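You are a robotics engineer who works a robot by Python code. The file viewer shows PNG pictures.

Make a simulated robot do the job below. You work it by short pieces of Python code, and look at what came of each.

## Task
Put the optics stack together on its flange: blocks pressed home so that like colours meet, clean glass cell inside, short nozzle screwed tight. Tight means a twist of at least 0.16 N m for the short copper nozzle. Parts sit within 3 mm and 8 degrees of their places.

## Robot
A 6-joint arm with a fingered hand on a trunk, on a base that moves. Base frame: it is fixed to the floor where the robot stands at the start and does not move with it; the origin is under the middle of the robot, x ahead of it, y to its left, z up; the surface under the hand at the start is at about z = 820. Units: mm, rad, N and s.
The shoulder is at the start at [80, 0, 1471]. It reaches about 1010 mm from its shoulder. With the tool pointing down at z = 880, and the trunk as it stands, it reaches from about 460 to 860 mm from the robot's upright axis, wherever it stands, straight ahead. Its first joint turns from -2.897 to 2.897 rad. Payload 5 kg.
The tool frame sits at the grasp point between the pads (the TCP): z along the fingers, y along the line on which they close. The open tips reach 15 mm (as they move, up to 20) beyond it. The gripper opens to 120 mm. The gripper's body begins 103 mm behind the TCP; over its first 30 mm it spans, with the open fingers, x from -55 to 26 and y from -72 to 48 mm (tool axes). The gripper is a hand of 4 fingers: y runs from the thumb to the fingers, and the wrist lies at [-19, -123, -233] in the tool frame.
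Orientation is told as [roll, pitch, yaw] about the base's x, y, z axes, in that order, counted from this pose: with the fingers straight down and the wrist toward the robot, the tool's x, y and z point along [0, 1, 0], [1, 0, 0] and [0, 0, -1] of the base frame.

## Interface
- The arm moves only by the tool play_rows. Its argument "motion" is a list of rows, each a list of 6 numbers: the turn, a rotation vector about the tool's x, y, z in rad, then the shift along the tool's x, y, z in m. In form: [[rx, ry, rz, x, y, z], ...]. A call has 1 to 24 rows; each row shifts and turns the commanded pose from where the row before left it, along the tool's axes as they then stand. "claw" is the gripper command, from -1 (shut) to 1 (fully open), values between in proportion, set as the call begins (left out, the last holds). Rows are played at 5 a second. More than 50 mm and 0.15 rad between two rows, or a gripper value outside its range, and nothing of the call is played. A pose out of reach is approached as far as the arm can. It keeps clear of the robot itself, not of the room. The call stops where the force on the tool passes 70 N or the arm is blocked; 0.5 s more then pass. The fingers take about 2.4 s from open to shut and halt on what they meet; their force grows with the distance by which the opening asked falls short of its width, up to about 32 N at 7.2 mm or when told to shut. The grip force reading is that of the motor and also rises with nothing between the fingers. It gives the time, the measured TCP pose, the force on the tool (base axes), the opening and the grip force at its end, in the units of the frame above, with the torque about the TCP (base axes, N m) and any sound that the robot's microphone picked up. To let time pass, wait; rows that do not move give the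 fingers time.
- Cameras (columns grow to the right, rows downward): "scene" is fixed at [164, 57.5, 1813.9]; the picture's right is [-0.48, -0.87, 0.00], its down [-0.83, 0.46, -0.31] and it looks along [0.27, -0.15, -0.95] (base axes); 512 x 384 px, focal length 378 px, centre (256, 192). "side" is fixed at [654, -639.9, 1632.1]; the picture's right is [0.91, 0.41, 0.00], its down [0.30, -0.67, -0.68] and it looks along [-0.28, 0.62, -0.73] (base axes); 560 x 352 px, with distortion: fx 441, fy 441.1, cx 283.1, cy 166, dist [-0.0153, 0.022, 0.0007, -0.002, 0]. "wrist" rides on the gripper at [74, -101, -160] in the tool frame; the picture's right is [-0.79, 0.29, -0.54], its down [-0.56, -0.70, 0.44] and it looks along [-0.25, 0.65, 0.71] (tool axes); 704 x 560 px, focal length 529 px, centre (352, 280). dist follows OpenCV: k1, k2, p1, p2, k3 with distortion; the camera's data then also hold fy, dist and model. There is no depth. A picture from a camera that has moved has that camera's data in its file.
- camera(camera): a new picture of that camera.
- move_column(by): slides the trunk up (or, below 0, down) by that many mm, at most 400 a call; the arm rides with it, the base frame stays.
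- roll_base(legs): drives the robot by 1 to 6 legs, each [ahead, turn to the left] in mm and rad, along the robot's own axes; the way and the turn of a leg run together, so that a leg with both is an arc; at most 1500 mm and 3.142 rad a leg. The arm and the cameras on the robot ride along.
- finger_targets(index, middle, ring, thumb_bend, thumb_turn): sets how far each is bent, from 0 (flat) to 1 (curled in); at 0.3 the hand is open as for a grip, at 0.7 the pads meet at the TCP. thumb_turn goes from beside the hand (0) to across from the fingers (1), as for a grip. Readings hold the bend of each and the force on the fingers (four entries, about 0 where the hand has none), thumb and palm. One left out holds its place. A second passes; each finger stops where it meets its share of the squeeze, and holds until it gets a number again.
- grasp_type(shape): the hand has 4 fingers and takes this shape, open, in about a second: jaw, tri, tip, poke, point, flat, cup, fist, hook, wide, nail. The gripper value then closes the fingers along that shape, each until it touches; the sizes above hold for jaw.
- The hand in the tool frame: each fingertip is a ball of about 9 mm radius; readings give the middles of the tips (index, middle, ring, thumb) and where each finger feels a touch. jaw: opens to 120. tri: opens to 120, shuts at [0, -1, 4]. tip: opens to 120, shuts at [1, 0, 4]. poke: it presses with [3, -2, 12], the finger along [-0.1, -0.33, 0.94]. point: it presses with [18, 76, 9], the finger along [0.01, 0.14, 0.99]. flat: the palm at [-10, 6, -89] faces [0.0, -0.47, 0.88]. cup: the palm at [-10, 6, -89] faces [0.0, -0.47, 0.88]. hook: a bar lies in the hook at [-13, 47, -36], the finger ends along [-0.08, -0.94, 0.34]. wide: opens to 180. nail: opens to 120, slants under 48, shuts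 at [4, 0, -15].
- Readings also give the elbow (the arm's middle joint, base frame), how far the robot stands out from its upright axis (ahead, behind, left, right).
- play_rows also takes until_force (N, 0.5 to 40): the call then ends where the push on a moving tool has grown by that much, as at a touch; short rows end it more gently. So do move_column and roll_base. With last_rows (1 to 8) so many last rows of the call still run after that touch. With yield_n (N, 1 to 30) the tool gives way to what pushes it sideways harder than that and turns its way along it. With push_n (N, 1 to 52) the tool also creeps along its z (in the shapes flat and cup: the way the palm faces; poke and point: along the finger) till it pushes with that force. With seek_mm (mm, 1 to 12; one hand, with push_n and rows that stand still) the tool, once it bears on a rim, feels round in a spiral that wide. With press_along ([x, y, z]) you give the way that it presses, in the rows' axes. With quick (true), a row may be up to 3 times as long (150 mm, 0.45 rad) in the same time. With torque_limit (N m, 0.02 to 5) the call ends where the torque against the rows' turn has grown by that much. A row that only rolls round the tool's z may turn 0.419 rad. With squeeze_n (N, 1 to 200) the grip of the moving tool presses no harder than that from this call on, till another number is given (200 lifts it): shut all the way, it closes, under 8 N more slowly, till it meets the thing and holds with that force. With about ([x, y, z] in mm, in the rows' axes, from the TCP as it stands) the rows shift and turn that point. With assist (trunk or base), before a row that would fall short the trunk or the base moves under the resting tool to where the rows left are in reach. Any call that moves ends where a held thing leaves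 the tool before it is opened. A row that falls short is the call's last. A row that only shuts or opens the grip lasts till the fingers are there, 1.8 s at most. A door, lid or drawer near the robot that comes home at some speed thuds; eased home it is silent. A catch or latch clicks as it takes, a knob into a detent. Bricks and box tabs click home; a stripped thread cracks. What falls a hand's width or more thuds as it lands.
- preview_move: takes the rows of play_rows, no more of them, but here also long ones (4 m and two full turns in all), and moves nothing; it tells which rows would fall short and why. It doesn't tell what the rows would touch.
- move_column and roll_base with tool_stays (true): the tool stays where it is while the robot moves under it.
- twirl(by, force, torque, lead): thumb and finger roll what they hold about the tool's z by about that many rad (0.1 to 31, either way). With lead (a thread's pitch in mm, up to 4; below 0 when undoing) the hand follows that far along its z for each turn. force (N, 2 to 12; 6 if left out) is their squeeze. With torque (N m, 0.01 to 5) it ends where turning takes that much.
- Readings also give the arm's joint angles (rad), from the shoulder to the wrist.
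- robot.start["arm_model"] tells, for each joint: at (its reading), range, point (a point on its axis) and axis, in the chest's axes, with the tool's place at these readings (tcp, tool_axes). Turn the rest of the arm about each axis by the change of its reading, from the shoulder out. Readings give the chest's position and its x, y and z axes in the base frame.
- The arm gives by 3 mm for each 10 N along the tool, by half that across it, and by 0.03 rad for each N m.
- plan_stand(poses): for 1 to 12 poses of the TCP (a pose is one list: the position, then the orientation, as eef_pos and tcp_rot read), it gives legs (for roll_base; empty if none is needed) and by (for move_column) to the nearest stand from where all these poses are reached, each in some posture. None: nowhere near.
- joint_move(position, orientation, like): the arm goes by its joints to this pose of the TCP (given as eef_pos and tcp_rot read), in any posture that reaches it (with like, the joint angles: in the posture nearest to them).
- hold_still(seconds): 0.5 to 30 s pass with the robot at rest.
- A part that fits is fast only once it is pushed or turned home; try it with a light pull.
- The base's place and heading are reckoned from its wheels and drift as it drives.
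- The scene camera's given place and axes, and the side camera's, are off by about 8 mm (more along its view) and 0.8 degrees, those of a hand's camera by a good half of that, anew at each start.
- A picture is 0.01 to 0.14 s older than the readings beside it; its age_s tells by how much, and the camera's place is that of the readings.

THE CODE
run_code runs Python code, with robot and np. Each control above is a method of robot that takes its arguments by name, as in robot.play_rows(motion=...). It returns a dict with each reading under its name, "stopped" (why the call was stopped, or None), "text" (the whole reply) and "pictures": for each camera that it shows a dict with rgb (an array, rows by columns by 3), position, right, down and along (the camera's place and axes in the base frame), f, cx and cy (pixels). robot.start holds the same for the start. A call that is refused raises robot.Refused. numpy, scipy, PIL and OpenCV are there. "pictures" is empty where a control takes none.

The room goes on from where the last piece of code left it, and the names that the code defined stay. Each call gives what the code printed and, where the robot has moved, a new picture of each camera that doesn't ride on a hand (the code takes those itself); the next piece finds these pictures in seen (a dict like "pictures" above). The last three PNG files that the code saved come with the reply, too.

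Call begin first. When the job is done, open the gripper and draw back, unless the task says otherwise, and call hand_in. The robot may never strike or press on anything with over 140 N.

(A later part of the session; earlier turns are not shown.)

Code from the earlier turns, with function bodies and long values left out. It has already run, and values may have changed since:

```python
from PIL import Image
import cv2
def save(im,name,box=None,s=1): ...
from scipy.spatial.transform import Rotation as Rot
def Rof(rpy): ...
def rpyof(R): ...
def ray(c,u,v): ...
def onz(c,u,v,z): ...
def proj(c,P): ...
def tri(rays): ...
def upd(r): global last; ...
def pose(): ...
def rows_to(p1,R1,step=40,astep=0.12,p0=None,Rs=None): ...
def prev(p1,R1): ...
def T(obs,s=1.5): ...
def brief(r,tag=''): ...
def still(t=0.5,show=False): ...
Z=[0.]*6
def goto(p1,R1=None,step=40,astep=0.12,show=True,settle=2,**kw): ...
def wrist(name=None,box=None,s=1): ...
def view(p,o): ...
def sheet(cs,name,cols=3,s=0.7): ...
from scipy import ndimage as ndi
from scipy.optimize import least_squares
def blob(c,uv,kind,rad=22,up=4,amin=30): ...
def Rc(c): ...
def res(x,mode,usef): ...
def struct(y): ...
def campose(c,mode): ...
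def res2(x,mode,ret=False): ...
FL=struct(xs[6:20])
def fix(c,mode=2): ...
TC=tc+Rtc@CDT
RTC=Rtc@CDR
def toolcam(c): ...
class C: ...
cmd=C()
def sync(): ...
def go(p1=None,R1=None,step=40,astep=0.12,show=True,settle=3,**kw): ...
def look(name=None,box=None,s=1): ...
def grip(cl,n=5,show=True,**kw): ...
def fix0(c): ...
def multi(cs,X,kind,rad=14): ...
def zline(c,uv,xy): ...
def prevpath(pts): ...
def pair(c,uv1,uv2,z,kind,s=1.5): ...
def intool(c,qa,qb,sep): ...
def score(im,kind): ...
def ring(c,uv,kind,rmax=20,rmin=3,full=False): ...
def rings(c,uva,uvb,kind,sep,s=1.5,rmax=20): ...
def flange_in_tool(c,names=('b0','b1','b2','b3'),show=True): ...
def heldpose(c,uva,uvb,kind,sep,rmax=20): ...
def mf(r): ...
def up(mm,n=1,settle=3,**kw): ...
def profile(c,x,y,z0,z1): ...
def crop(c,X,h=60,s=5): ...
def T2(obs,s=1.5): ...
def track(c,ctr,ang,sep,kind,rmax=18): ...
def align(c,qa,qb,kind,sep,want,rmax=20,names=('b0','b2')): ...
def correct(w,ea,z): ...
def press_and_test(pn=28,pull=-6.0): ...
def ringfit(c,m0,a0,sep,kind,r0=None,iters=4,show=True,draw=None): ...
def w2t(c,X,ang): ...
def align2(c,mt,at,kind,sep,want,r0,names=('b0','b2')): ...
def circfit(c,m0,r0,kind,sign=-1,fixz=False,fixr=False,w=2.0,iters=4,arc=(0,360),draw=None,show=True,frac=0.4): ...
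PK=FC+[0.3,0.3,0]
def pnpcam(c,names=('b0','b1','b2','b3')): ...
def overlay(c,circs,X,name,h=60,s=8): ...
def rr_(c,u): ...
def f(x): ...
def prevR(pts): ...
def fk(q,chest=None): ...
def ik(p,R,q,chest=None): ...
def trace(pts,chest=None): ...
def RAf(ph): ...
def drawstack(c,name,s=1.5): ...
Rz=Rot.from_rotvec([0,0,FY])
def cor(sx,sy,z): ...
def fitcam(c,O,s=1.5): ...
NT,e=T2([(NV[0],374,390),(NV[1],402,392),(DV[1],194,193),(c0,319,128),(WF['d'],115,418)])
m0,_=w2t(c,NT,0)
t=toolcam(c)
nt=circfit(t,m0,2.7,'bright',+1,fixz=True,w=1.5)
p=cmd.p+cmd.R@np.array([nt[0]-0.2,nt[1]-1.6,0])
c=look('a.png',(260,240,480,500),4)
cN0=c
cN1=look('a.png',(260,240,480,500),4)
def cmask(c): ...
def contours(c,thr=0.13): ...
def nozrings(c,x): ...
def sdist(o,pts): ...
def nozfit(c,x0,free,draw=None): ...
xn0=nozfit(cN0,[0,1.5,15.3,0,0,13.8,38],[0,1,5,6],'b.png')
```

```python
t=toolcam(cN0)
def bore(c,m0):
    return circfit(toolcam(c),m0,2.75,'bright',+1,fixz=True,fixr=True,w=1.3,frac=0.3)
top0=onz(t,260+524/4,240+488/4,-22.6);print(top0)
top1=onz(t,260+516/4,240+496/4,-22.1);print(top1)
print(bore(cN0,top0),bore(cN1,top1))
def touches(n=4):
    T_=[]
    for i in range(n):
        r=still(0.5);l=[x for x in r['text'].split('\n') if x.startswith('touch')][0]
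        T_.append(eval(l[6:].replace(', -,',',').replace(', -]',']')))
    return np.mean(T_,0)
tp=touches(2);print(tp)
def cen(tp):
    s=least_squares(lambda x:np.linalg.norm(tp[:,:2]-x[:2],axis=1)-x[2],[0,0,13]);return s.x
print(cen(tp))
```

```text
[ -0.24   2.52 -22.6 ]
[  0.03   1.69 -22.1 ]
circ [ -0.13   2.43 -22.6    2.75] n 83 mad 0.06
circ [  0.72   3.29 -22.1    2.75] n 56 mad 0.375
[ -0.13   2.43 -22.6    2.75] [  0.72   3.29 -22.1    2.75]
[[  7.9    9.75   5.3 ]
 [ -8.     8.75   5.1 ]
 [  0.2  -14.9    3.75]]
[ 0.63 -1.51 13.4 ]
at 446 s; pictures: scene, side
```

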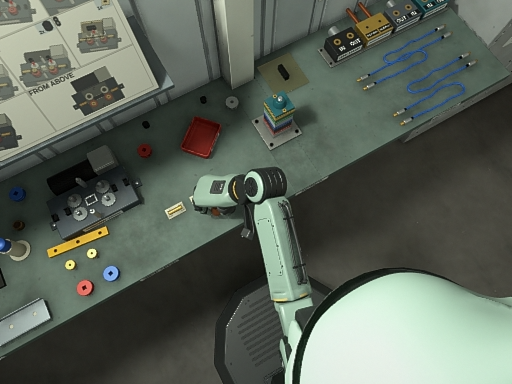

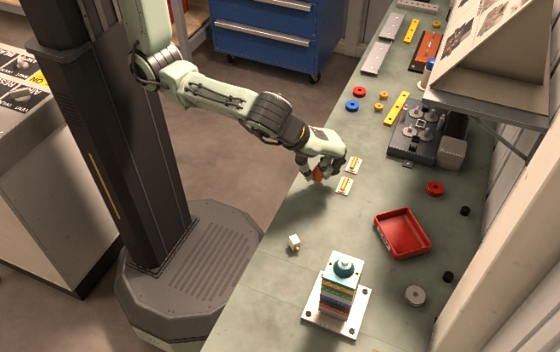

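```python
def outline(c,x,w=5,excl=None):
    o=nozrings(c,x);s=ndi.gaussian_filter(c['rgb'][...,0].astype(float)-c['rgb'][...,1],0.5)
    pts=np.vstack(o+[o[i]*(1-k)+o[i+1]*k for i in range(4) for k in np.linspace(0.08,0.92,8)])
    dd=sdist(o,pts);pts=pts[dd>-0.03]
    keep=[];
    for p_ in pts:
        if all(np.linalg.norm(p_-k)>1.5 for k in keep): keep.append(p_)
    pts=np.array(keep);n=np.c_[sdist(o,pts+[.3,0])-sdist(o,pts-[.3,0]),sdist(o,pts+[0,.3])-sdist(o,pts-[0,.3])];n/=np.linalg.norm(n,axis=1)[:,None]
    rr=np.arange(-w,w,0.1);E=[]
    for p_,n_ in zip(pts,n):
        uv=p_+np.outer(rr,n_);pr=ndi.map_coordinates(s,[uv[:,1]-.5,uv[:,0]-.5],order=1);g=-ndi.gaussian_filter1d(pr,4,order=1);i=np.argmax(g)
        if 3<i<len(rr)-4 and g[i]>0.35 and (excl is None or not excl(uv[i])): E.append(uv[i])
    return np.array(E)
def nozfit2(c,x0,free,excl=None,draw=None,prior=None):
    x=np.array(x0,float)
    for w in (7,4,3):
        pts=outline(c,x,w,excl)
        def f(z):
            y=x.copy();y[free]=z;return sdist(nozrings(c,y),pts)
        so=least_squares(f,x[free],loss='cauchy',f_scale=0.5,x_scale=[0.03 if i in(3,4) else 1 for i in free]);x[free]=so.x
    Rr=Rot.from_rotvec([x[3],x[4],0]).as_matrix()
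    print('noz base',x[:3],'band',x[:3]+Rr@[0,0,-11.5],'tilt deg',np.degrees(x[3:5]),'R,H',x[5:],'n',len(pts),'mad',np.median(np.abs(so.fun)).round(2))
    if draw:
        im=cv2.resize(c['rgb'],None,fx=5,fy=5,interpolation=cv2.INTER_CUBIC)
        for q,r_ in zip(pts,so.fun): cv2.circle(im,tuple(int(v) for v in q*5),2,(0,255,0) if abs(r_)<0.6 else (255,0,255),-1)
        for o in nozrings(c,x):
            for q in o[::2]: cv2.circle(im,tuple(int(v) for v in q*5),1,(255,255,255),-1)
        save(im,draw,(1350,1450,2300,2400))
    return x
xn0=nozfit2(cN0,xn0,[0,1,2,5,6],draw='a.png')
nozfit2(cN0,xn0,[0,1,2,3,4])
ex=lambda q:(q[1]>400 and q[0]>308)
cN1=look()
xn=nozfit2(cN1,xn0+[0,-2,0,0,0,0,0],[0,1,2,3,4],ex,draw='b.png')
nozfit2(cN1,xn0+[0,-2,0.5,0,0,0,0],[0,1,3,4],ex)
```

```text
noz base [ 0.3   1.34 14.74] band [0.3  1.34 3.24] tilt deg [0. 0.] R,H [14.1  38.38] n 137 mad 0.41
noz base [ 0.22  1.28 14.69] band [0.3  1.31 3.19] tilt deg [ 0.12 -0.42] R,H [14.1  38.38] n 137 mad 0.33
noz base [ 0.11 -1.05 13.86] band [ 0.79 -1.1   2.38] tilt deg [-0.25 -3.42] R,H [14.1  38.38] n 87 mad 0.19
noz base [-0.26 -0.33 15.24] band [ 0.3  -0.26  3.76] tilt deg [ 0.35 -2.83] R,H [14.1  38.38] n 87 mad 0.23
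at 446 s; pictures: scene, side, a.png, b.png
```

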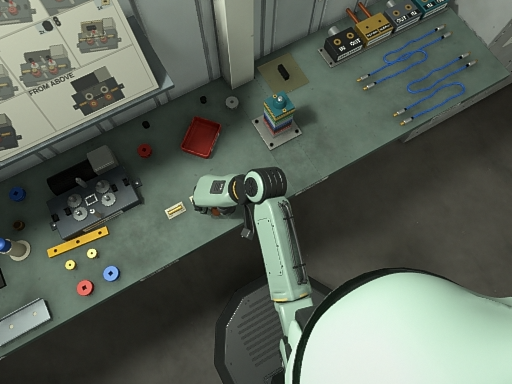

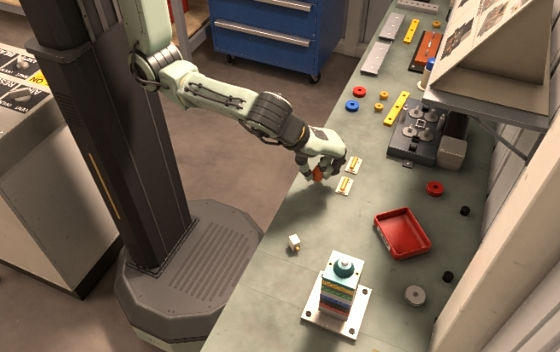

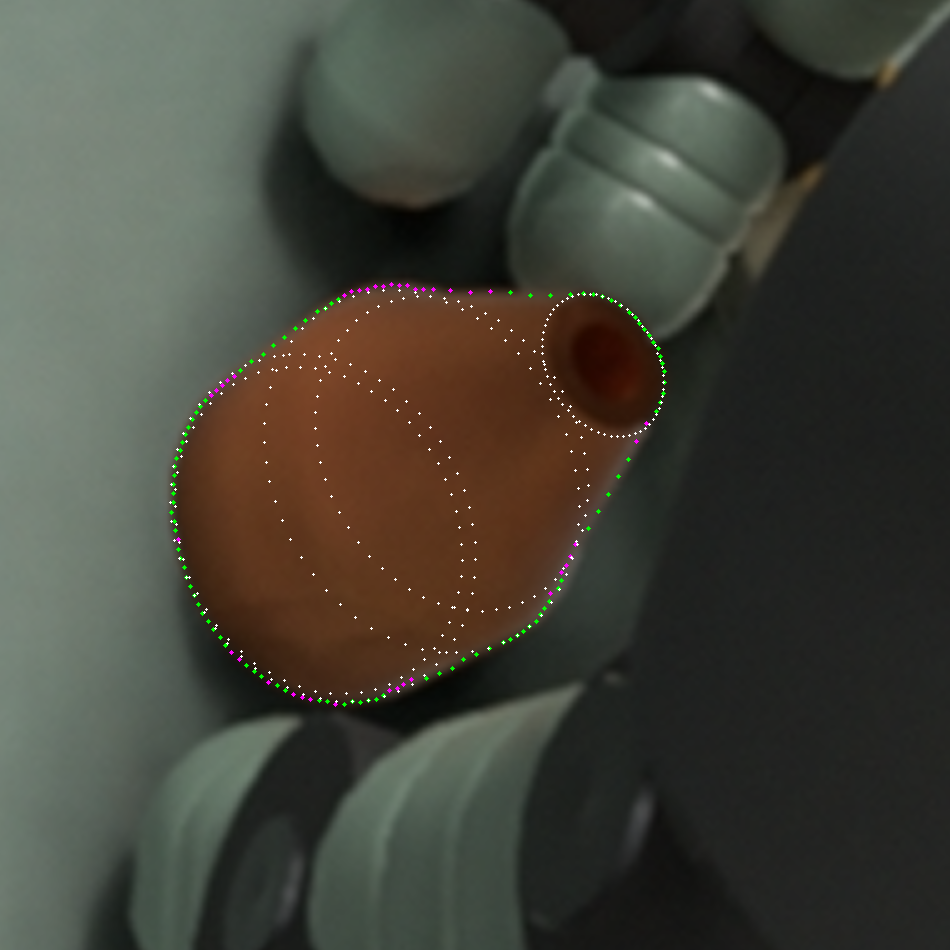

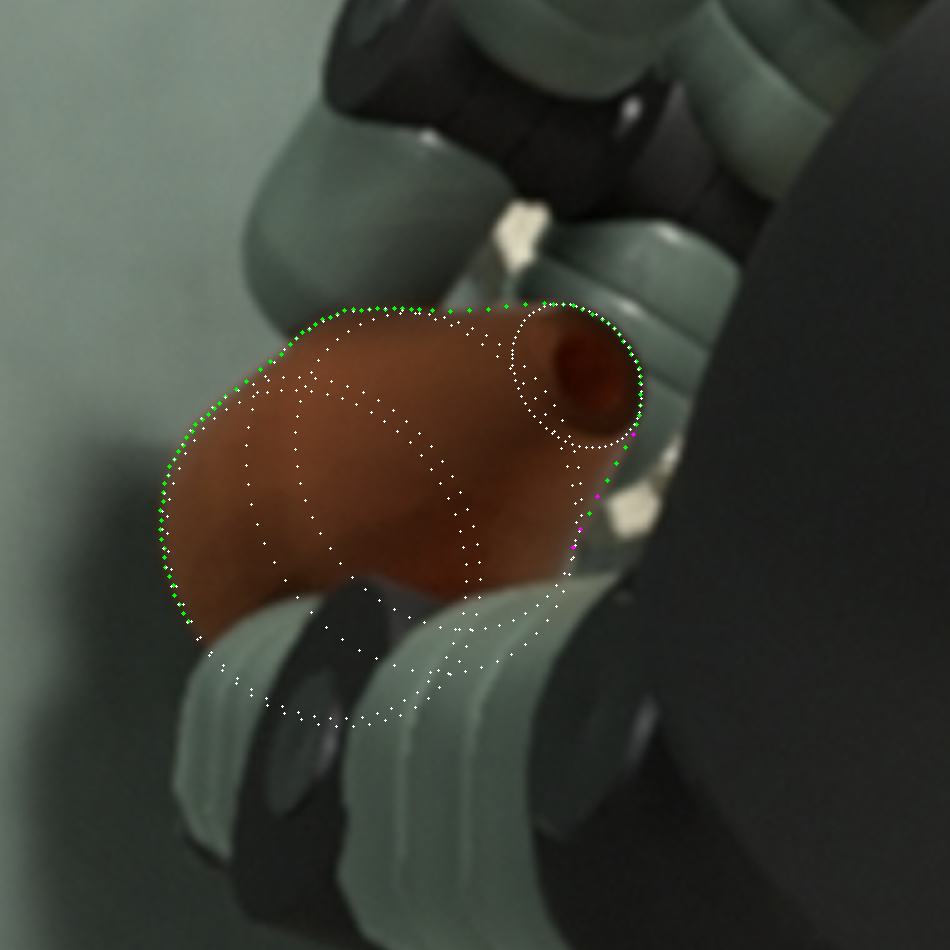

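```python
def Rnoz(yaw,x): return Rof([0,0,yaw])@Rot.from_rotvec([x[3]-np.radians(0.1),x[4]+np.radians(0.4),0]).as_matrix().T
SK=np.array([PK[0],PK[1],987.5])
Rn=Rnoz(0.5,xn)
go([460,0,940],step=20,settle=0)
go([510,-130,1030],Rn,step=25,settle=0)
p=SK+[0,0,25]-Rn@xn[:3]
go(p,Rn,step=20)
go(p-[0,0,17],Rn,step=5,until_force=3)
c=look('a.png',s=1.5)
xn=nozfit2(c,xn,[0,1,2,3,4],ex,draw='b.png')
pt,Rt=flange_in_tool(c,('b0','b2'))
def nozerr(pt,Rt,x):
    b=pt+Rt@x[:3];ax=Rt@Rot.from_rotvec([x[3],x[4],0]).as_matrix()@[0,0,-1];print('base - stud top',b-SK,'axis lean deg',np.degrees(ax[:2]));return b-SK,ax
e,ax=nozerr(pt,Rt,xn)
print(prevR([(cmd.p,Rnoz(-0.5,xn)),(cmd.p,Rnoz(-1.6,xn))]))
```

```text
t 447.7 pos [460.6, -0.4, 938.2] rot [0.004, -0.002, 0.801] F [0.1, 0.0, -1.1] T [-0.01, 0.03, -0.04] gap 16.9 grip 7.8 ff [4.1, 3.2, 0.1, 0.1, 7.1, 0.0] stop: None
   >> touch: [[6.6, 10.4, 5.4], [-8.4, 8.4, 5.1], -, [0.1, -14.4, 3.8]]
 t 449.6 pos [508.5, -127.3, 1030.4] rot [0.052, 0.009, 0.504] F [0.1, 0.9, -1.7] T [0.04, 0.0, -0.02] gap 16.9 grip 7.5 ff [4.1, 3.4, 0.1, 0.0, 7.0, 0.0] stop: None
   >> touch: [[7.2, 10.3, 4.6], [-7.5, 8.9, 4.8], -, [0.2, -14.7, 4.0]]
 t 451.9 pos [591.3, -253.0, 1027.1] rot [0.052, 0.009, 0.504] F [-0.5, 0.2, -1.6] T [0.01, 0.06, 0.02] gap 17.0 grip 7.9 ff [4.5, 3.2, 0.0, 0.0, 7.1, 0.0] stop: None
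   >> mean force: [-0.08, -0.6, -1.1] | touch: [[7.9, 9.8, 5.5], [-8.6, 8.9, 5.1], -, [0.4, -15.1, 3.5]]
 t 453.5 pos [593.5, -252.7, 1010.1] rot [0.052, 0.009, 0.504] F [0.3, 0.3, 0.2] T [-0.01, 0.0, 0.01] gap 17.0 grip 7.3 ff [4.4, 3.2, 0.0, 0.0, 7.1, 0.0] stop: None
   >> mean force: [0.01, 0.14, -0.91] | touch: [[7.7, 10.3, 4.8], [-8.9, 9.0, 4.9], -, [0.7, -15.2, 4.2]]
noz base [ 0.57 -0.86 14.64] band [ 0.66 -0.59  3.14] tilt deg [ 1.35 -0.48] R,H [14.1  38.38] n 87 mad 0.11
bolts ['b0'] corr [ 0.16  0.73  0.11  0.45 -0.11  0.09] res [-0. -0.] TCP [ 592.87 -251.62 1009.49] rpy [ 51.9    9.42 505.53]
base - stud top [-0.95  1.37  7.41] axis lean deg [ 2.86 -1.27]
(8, 'every row is in reach')
at 454 s; pictures: scene, side, a.png, b.png
```

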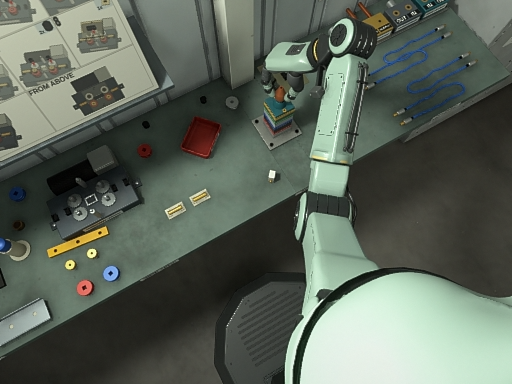

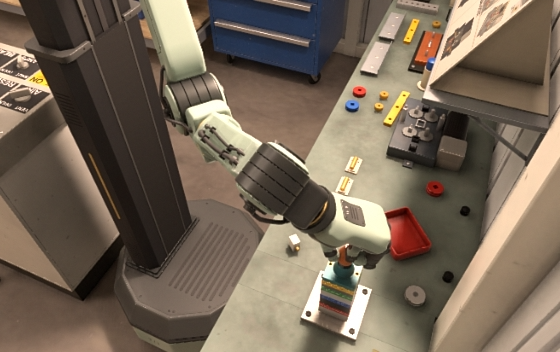

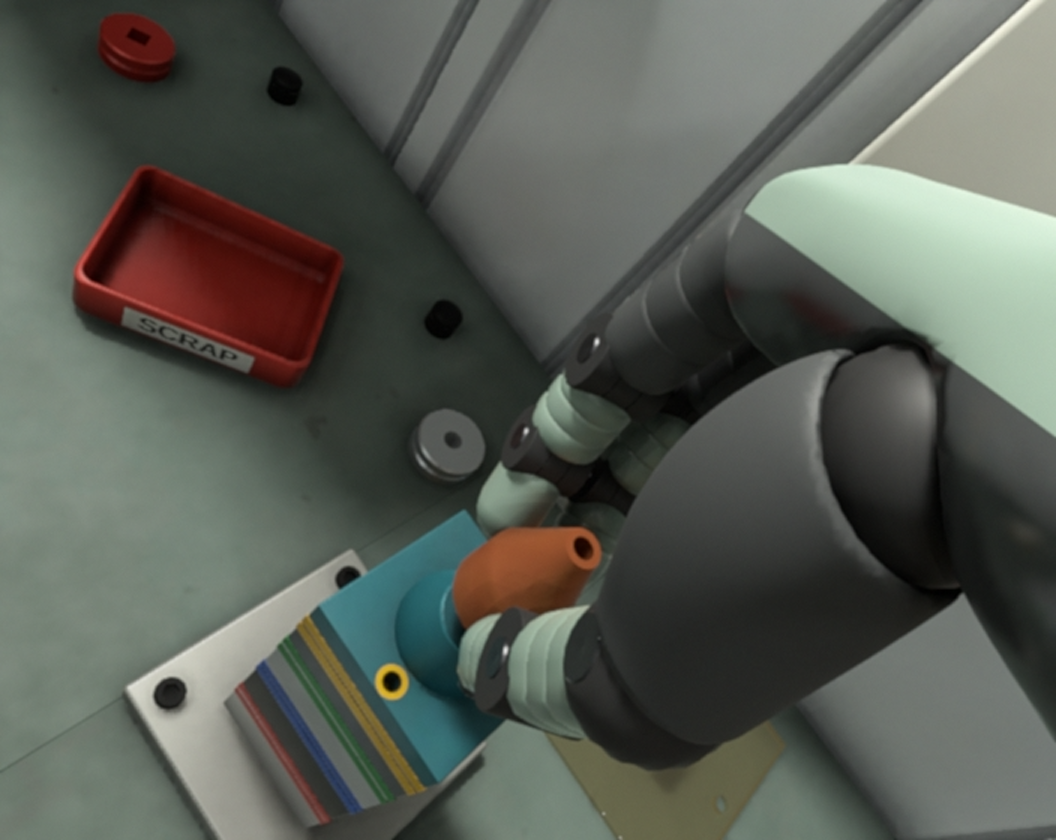

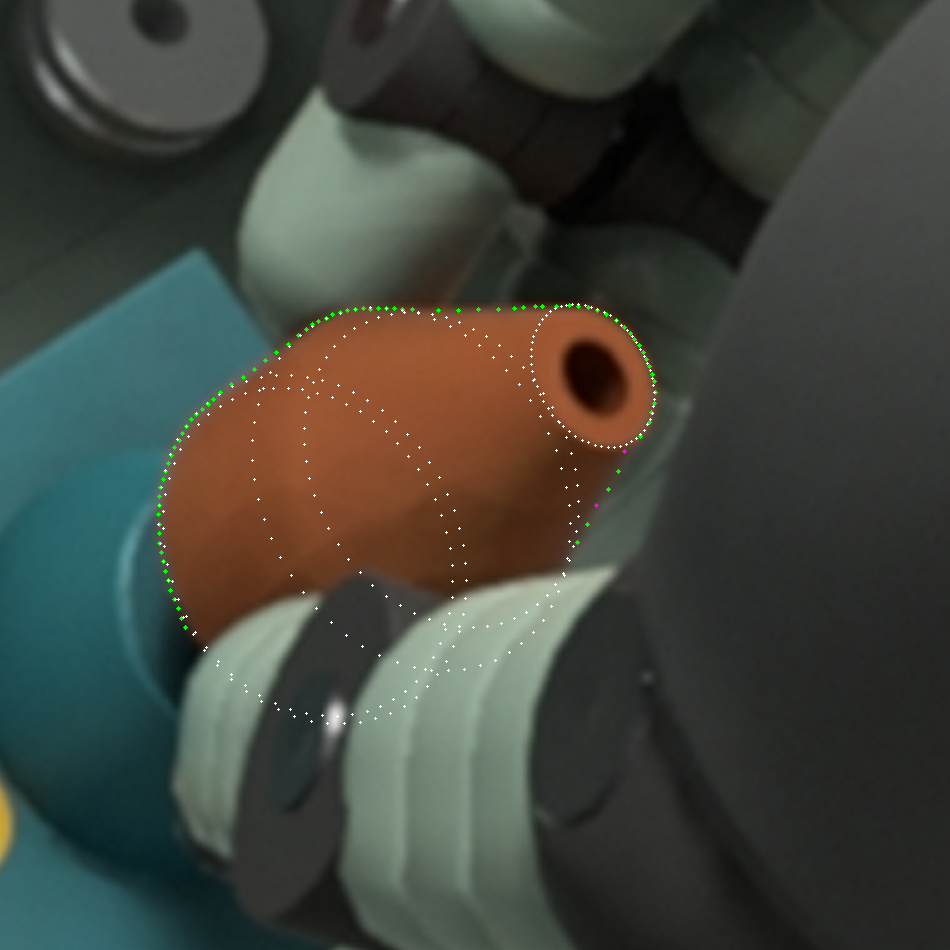

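```python
RING=np.r_[PK[:2]+[0.15,-0.15],961.4]+Rz.apply([-24,0,0]); RING2=np.r_[PK[:2]+[0.15,-0.15],961.4]+Rz.apply([24,0,0])
def locate(c,show=True,bolts=('b0','b1','b2','b3')):
    ob=[]
    for n in bolts:
        uv=proj(c,FL[n])
        if 14<uv[0]<690 and 14<uv[1]<546 and uv[0]<260:
            q=blob(c,uv,'dark',rad=10)
            if q is not None: ob.append((FL[n],q))
    for X in (RING,RING2):
        uv=proj(c,X)
        try:
            q,ab,kf,sd=ring(c,uv,'yellow',18,full=True)
            if kf>0.85 and sd<0.15 and np.linalg.norm(q-uv)<10 and min(ab)>14: ob.append((X,q))
        except Exception as ex_: pass
    Rm=np.array([c['right'],c['down'],c['along']]).T
    def mk(x):
        cc=dict(c);R=Rot.from_rotvec(x[3:]/1000).as_matrix()@Rm
        cc.update(position=c['position']+x[:3],right=R[:,0],down=R[:,1],along=R[:,2]);return cc
    s=least_squares(lambda x:np.r_[np.concatenate([proj(mk(x),X)-q for X,q in ob])/0.4,x[:3]/1.2,x[3:]/2.0],np.zeros(6))
    cc=mk(s.x);Rt=np.array([cc['right'],cc['down'],cc['along']]).T@RTC.T;pt=cc['position']-Rt@TC
    if show: print('n',len(ob),'corr',s.x,'res',(s.fun[:-6]*0.4).round(1),'TCP',pt)
    return pt,Rt
SK=np.array([PK[0]+0.15,PK[1]-0.15,987.5])
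Rn=Rof([0,0,0.4])@Rot.from_rotvec([np.radians(0.9),np.radians(-0.4),0]).as_matrix().T
go(SK+[0.5,-0.7,6]-Rn@xn[:3],Rn,step=3,astep=0.04)
c=look('a.png',(80,280,460,560),3)
xn=nozfit2(c,xn,[0,1,2,3,4],ex); pt,Rt=locate(c); e,ax=nozerr(pt,Rt,xn)
```

```text
t 455.3 pos [593.9, -252.9, 1007.8] rot [0.009, -0.015, 0.404] F [-0.1, 0.0, -0.7] T [0.04, 0.0, 0.02] gap 17.0 grip 7.2 ff [4.5, 3.3, 0.0, 0.1, 7.0, 0.1] stop: None
   >> mean force: [0.04, 0.0, -1.1] | touch: [[8.2, 9.9, 4.9], [-7.8, 9.2, 5.4], -, [-0.5, -15.9, 3.8]]
noz base [ 0.64 -1.   14.43] band [ 0.77 -0.76  2.93] tilt deg [ 1.17 -0.65] R,H [14.1  38.38] n 87 mad 0.11
n 3 corr [-0.23 -0.05 -1.09 -0.08 -1.4  -0.94] res [ 0.1 -0.1  0.2  0.  -0.2  0.1] TCP [ 593.52 -253.01 1007.05]
base - stud top [ 0.06 -0.14  5.12] axis lean deg [0.17 0.29]
at 456 s; pictures: scene, side, a.png
```

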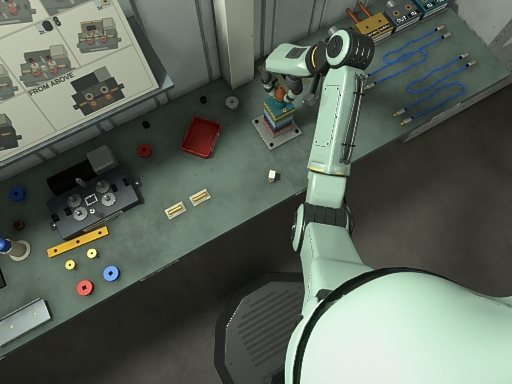

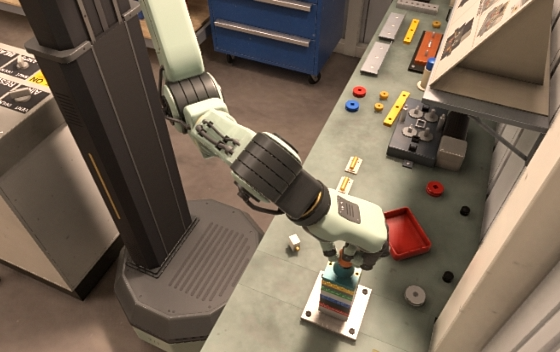

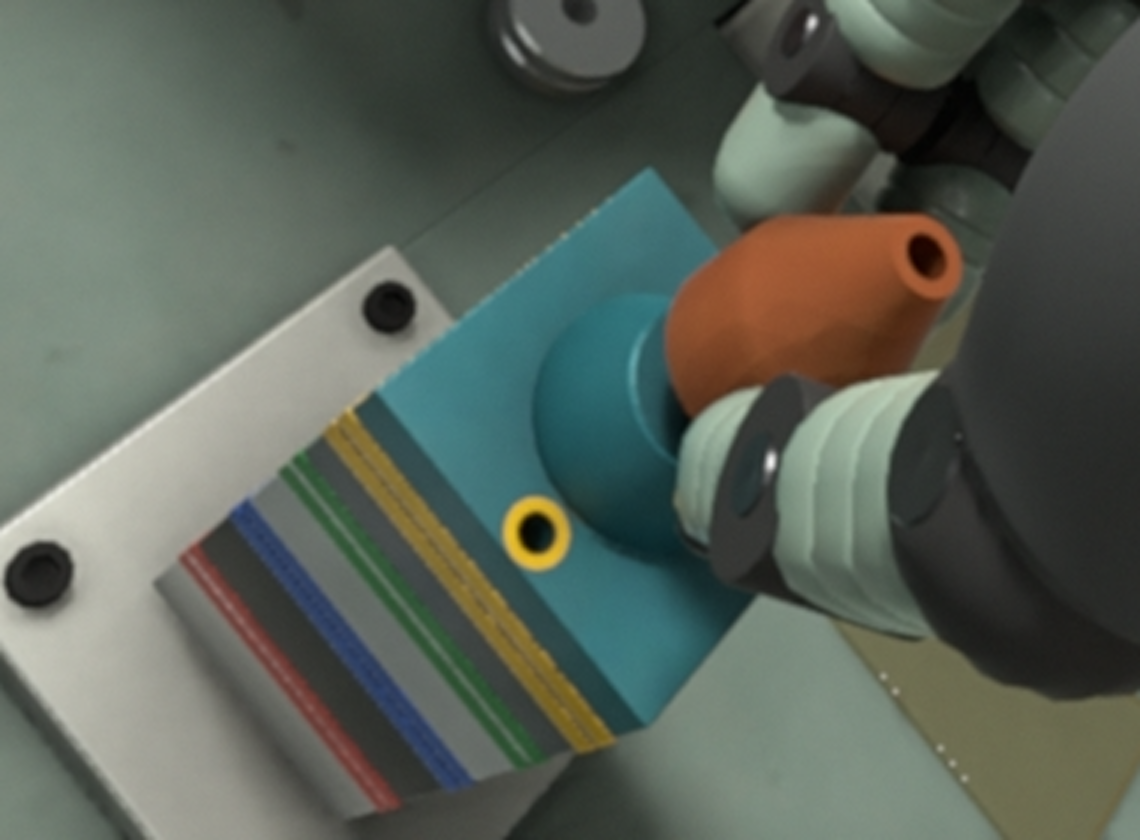

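```python
r=go(cmd.p+[0,0,-14],step=0.7,until_force=2.5,settle=0)
still(0.6,True)
c=look('a.png',(80,280,460,560),3)
xn=nozfit2(c,xn,[0,1,2,3,4],ex); pt,Rt=locate(c); e,ax=nozerr(pt,Rt,xn)
```

```text
t 459.0 pos [591.6, -251.2, 1000.2] rot [0.007, -0.012, 0.404] F [-0.2, 0.5, 0.3] T [-0.01, 0.05, 0.05] gap 17.2 grip 7.5 ff [5.0, 3.4, 0.0, 0.0, 7.5, 0.0] stop: stopped in row 13: the force on the tool changed by as much as was asked; the commanded pose now lies on the row's line, as far along as the tool got
   >> touch: [[8.5, 10.3, 4.8], [-8.6, 8.8, 4.3], -, [-0.1, -15.7, 3.5]] | stopped in row 13: the force on the tool changed by as much as was asked; the commanded pose now lies on the row's line, as far along as the tool got
still t 460.1 pos [591.7, -251.2, 1000.2] rot [0.007, -0.012, 0.404] F [-0.4, 1.3, 0.5] T [0.02, 0.01, 0.03] gap 17.2 grip 7.0 ff [5.0, 3.5, 0.0, 0.1, 7.4, 0.1] stop: None
   >> mean force: [-0.17, 0.51, 0.76] | touch: [[8.3, 9.8, 5.1], [-8.2, 8.8, 4.4], -, [0.0, -15.2, 4.4]]
noz base [ 0.52 -1.06 14.32] band [ 0.68 -0.8   2.83] tilt deg [ 1.29 -0.81] R,H [14.1  38.38] n 89 mad 0.16
n 3 corr [-0.11 -0.79 -0.57  0.78 -2.18 -0.96] res [ 0.1 -0.2  0.1 -0.1 -0.1  0.3] TCP [ 592.63 -252.64 1000.05]
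base - stud top [-0.85  0.05 -1.79] axis lean deg [0.25 0.57]
at 461 s; pictures: scene, side, a.png
```

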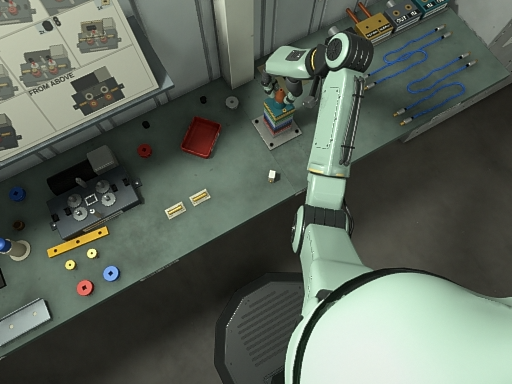

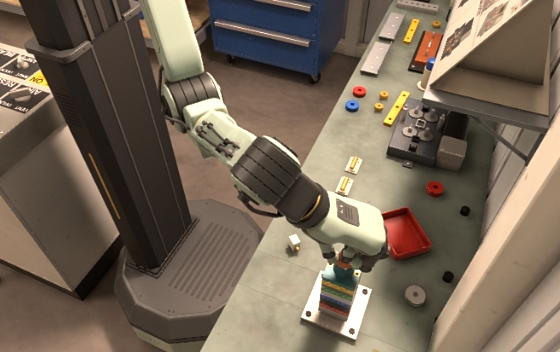

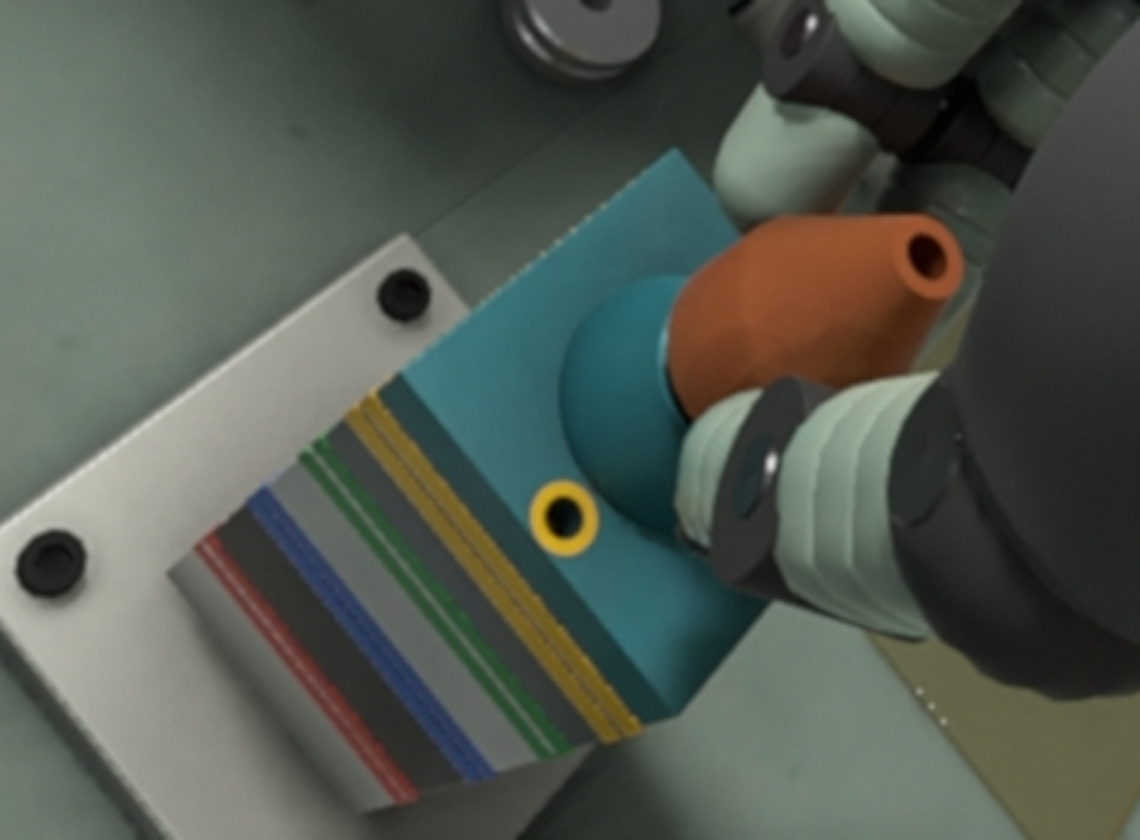

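```python
def heard(r): return [l for l in r['text'].split('\n') if 'heard' in l]
def turn(dyaw,ctr,dz=0,dxy=(0,0),astep=0.07,**kw):
    """turn about the vertical through the tool point ctr"""
    piv=cmd.p+cmd.R@ctr;n=max(1,int(np.ceil(abs(dyaw)/astep)));rows=[];p,R=cmd.p.copy(),cmd.R.copy()
    for i in range(1,n+1):
        R1=Rot.from_rotvec([0,0,dyaw*i/n]).as_matrix()@cmd.R;p1=piv+np.r_[dxy,dz]*i/n-R1@ctr
        rows+=rows_to(p1,R1,50,0.15,p,R);p,R=p1,R1
    r=upd(robot.play_rows(motion=rows+[Z]*4,**kw))
    if r['stopped'] or 'short' in r['text']: brief(r);sync()
    else: cmd.p,cmd.R=p,R
    print('yaw',r['tcp_rot'][2],'z',r['eef_pos'][2],'F',r.get('mean force'),'T',r['torque'],heard(r))
    return r
NC=np.array([0.6,-0.9,3.0])
F_=np.array([0,0.5,0.8])
for i in range(5):
    dxy=np.clip(F_[:2]/4,-0.5,0.5)*(np.abs(F_[:2])>0.4);dz=float(np.clip((F_[2]-1.8)/2.5,-0.6,0.5))-0.06
    r=turn(-0.2,NC,dz,dxy)
    F_=mf(r) if 'mean force' in r else np.array(r['contact_force'])
    if heard(r) or np.linalg.norm(F_[:2])>2.2 or abs(r['torque'][2])>0.1: break
c=look('a.png',(80,280,460,560),3)
xn=nozfit2(c,xn,[0,1,2,3,4],ex); pt,Rt=locate(c); e,ax=nozerr(pt,Rt,xn)
```

```text
yaw 0.199 z 1000.2 F [0.0, 0.28, 0.37] T [0.01, -0.02, 0.03] []
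yaw 0.0 z 1000.5 F [-0.59, 0.49, 0.42] T [0.07, 0.01, 0.05] []
yaw -0.196 z 1000.1 F [0.19, -0.25, 2.57] T [0.0, 0.04, 0.07] []
yaw -0.4 z 998.8 F [-2.28, 1.32, 2.25] T [0.04, 0.0, 0.03] ['heard: pop']
noz base [ 0.22 -0.99 14.85] band [ 0.43 -0.75  3.35] tilt deg [ 1.19 -1.04] R,H [14.1  38.38] n 87 mad 0.2
n 3 corr [ 0.42  0.35 -1.23 -0.88 -0.68 -0.38] res [ 0.3 -0.1 -0.1  0.1 -0.2 -0.1] TCP [ 592.93 -253.48  998.33]
base - stud top [-0.05 -0.4  -4.02] axis lean deg [0.31 0.38]
at 467 s; pictures: scene, side, a.png
```

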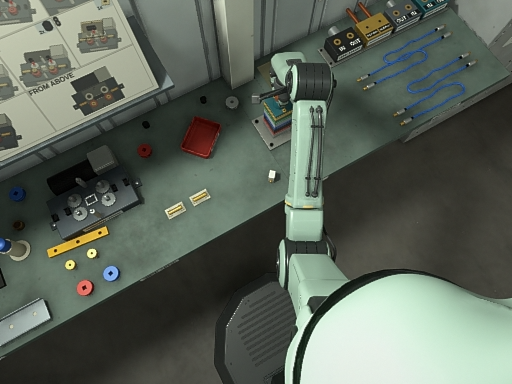

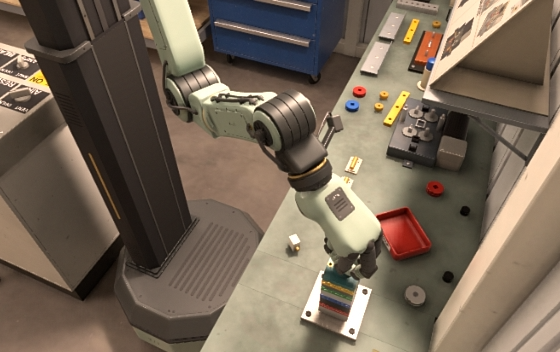

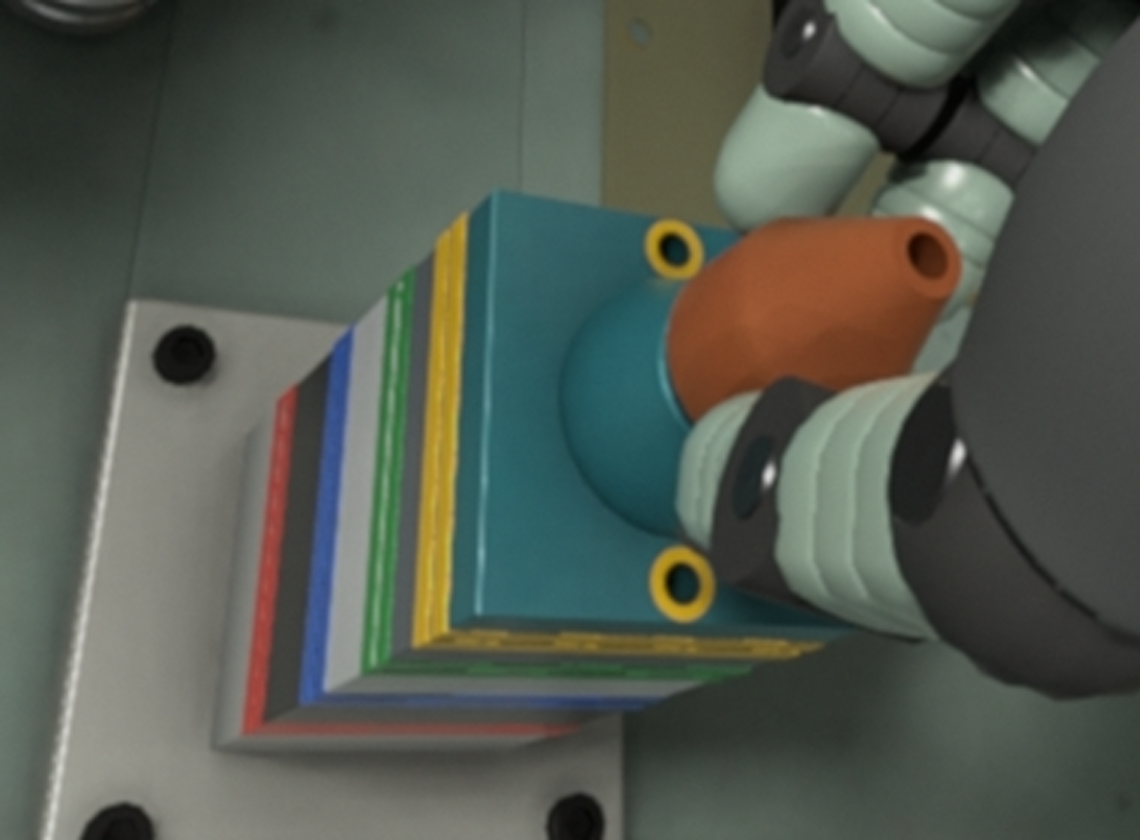

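```python
for i in range(8):
    dxy=np.clip(F_[:2]/3,-0.7,0.7)*(np.abs(F_[:2])>0.4);dz=float(np.clip((F_[2]-1.5)/2.5,-0.6,0.5))-0.05
    r=turn(-0.15 if np.linalg.norm(F_[:2])<1.8 else 0,NC,dz,dxy)
    F_=mf(r) if 'mean force' in r else np.array(r['contact_force'])
    if heard(r) or abs(r['torque'][2])>0.12 or r['tcp_rot'][2]<-1.45: break
c=look('a.png',(80,280,460,560),3)
xn=nozfit2(c,xn,[0,1,2,3,4],ex); pt,Rt=locate(c); e,ax=nozerr(pt,Rt,xn)
```

```text
yaw -0.4 z 999.1 F [-1.11, 0.64, 0.66] T [0.05, 0.01, 0.0] []
yaw -0.549 z 999.0 F [1.29, -0.02, 0.9] T [-0.01, 0.04, 0.02] []
yaw -0.706 z 998.8 F [-0.34, -1.73, 2.88] T [0.0, -0.02, 0.01] []
yaw -0.846 z 998.7 F [-0.09, -0.55, 1.99] T [0.03, 0.04, 0.02] []
yaw -0.996 z 1000.3 F [-0.01, 0.0, 0.65] T [-0.01, 0.06, 0.03] []
yaw -1.155 z 1000.3 F [-0.3, -0.07, 0.18] T [0.0, -0.03, 0.03] []
yaw -1.303 z 1000.1 F [-0.05, -0.11, 1.59] T [0.02, 0.01, 0.02] []
yaw -1.448 z 1000.0 F [-0.62, -0.29, 1.2] T [0.01, 0.0, 0.05] []
noz base [-0.55 -0.52 15.69] band [-0.37 -0.07  4.2 ] tilt deg [ 2.25 -0.86] R,H [14.1  38.38] n 83 mad 0.2
n 3 corr [ 0.31  1.62 -2.72 -1.95  1.9  -0.07] res [ 0.3  0.2  0.5 -0.5 -0.6  0.2] TCP [ 592.36 -252.88  998.29]
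base - stud top [-0.5  -0.17 -4.91] axis lean deg [ 0.38 -1.34]
at 479 s; pictures: scene, side, a.png
```

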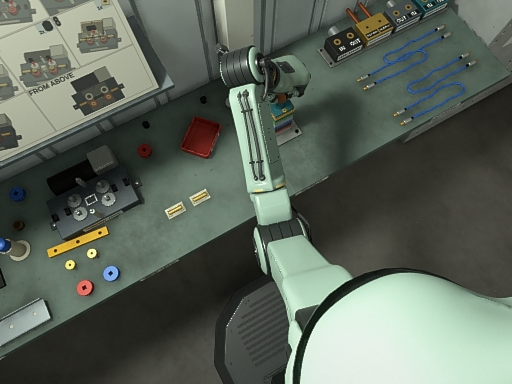

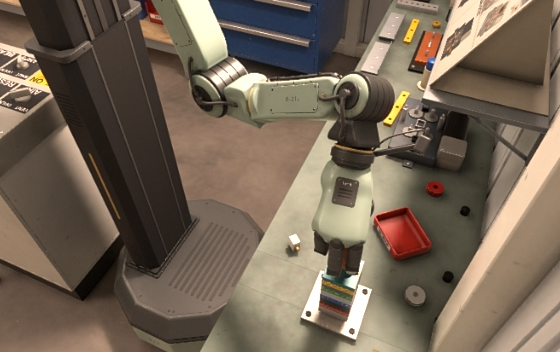

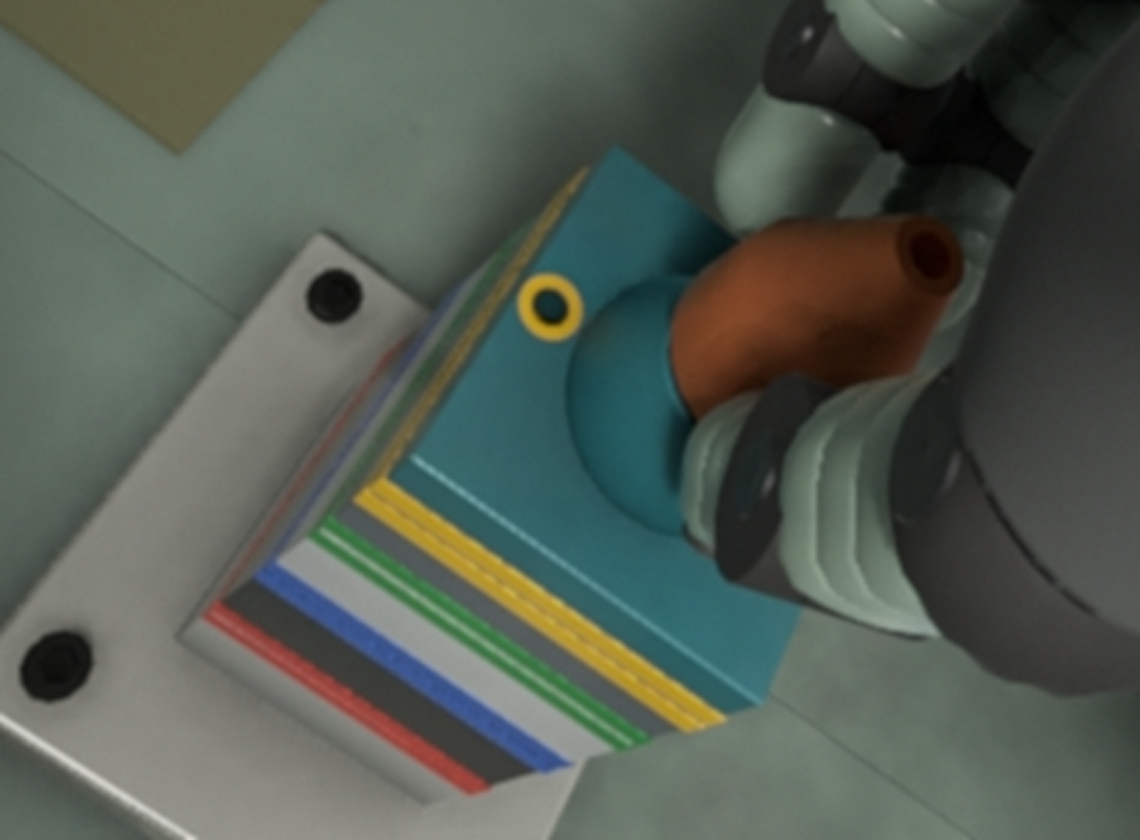

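```python
tot=0
for i in range(5):
    r=up(0.8);tot+=0.8
    if mf(r)[2]<-2.8: break
caught=mf(r)[2]<-2.8
r=up(-tot+0.6,2);print(caught)
```

```text
up 0.8 [592.6, -254.3, 1000.0] [0.03, 0.19, 0.77] None []
up 0.8 [592.6, -254.3, 1000.0] [-0.26, -0.06, 0.94] None []
up 0.8 [592.5, -254.3, 1000.4] [-0.5, -0.17, -1.95] None []
up 0.8 [592.2, -254.4, 1000.6] [-0.15, 0.02, -4.46] None []
up -2.6 [590.5, -254.0, 999.9] [-0.09, -0.85, 0.85] None []
True
at 484 s; pictures: scene, side
```

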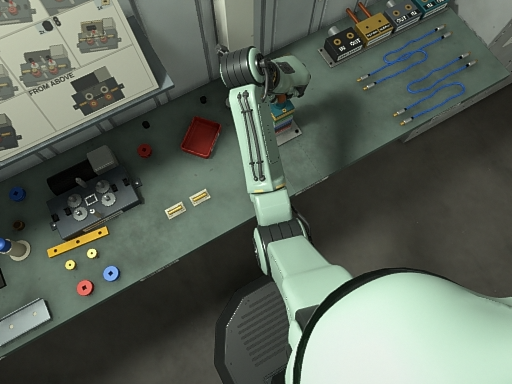

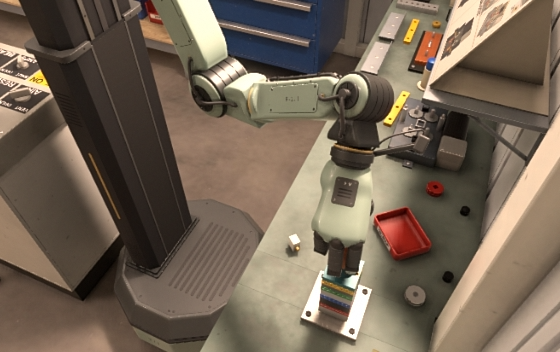

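```python
grip(-0.1,n=5);sync()
go(cmd.p+[0,0,55],step=10)
go([520,-290,1055],[0,0,0],step=20,astep=0.12,settle=0)
go([520,-310,965],[0,-0.62,0.0],step=15,astep=0.08)
c=look('a.png',s=1.5)
def rectify(c,X,name,z0=-30,z1=50,s=0.08):
    v=X-c['position'];h=np.cross(v,[0,0,1]);h/=np.linalg.norm(h)
    a,b=np.meshgrid(np.arange(-35,35,s),np.arange(z1,z0,-s));uv=proj(c,X+a[...,None]*h+b[...,None]*np.array([0,0,1.]))
    im=cv2.remap(c['rgb'],(uv[...,0]-.5).astype(np.float32),(uv[...,1]-.5).astype(np.float32),cv2.INTER_CUBIC)
    im=(255*(im/255.)**0.75).astype(np.uint8)
    for k in range(z0,z1,5): y=int((z1-k)/s);cv2.line(im,(0,y),(40,y),(255,255,255),1);cv2.putText(im,str(int(X[2]+k)),(45,y+5),0,0.5,(255,255,255))
    if name: Image.fromarray(im).save(name)
    print('elev',np.degrees(np.arctan2(-v[2],np.linalg.norm(v[:2]))));return im
rectify(c,np.r_[SK[:2],980.],'b.png');cSide1=c
```

```text
t 486.6 pos [590.3, -253.1, 998.7] rot [0.014, -0.015, -1.449] F [0.2, -0.2, -0.1] T [0.0, 0.01, 0.02] gap 54.2 grip 0.0 ff [0.1, 0.0, 0.0, 0.1, 0.0, 0.1] stop: None
   >> mean force: [0.17, -0.26, 0.35]
   tips [[10.5, 36.2, 5.3], [-11.4, 36.1, 4.0], [-32.6, -7.4, -65.0], [0.1, -37.4, 4.1]]
 t 489.0 pos [591.7, -254.7, 1053.8] rot [0.014, -0.015, -1.449] F [-0.3, -0.5, -0.2] T [-0.02, 0.01, -0.02] gap 54.2 grip 0.0 ff [0.0, 0.0, 0.0, 0.0, 0.1, 0.0] stop: None
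   >> mean force: [0.0, 0.1, 0.2]
 t 492.0 pos [521.6, -291.7, 1056.6] rot [-0.002, -0.001, 0.006] F [0.1, -0.6, 0.0] T [0.0, 0.01, 0.0] gap 54.2 grip 0.1 ff [0.0, 0.1, 0.0, 0.1, 0.0, 0.1] stop: None
 t 494.3 pos [520.3, -309.6, 965.7] rot [0.001, -0.618, 0.003] F [0.2, 0.0, -0.1] T [0.03, 0.01, 0.0] gap 54.2 grip 0.0 ff [0.1, 0.0, 0.0, 0.1, 0.0, 0.0] stop: None
   >> mean force: [-0.07, 0.06, -0.1]
elev 12.962482223911815
at 495 s; pictures: scene, side, a.png, b.png
```

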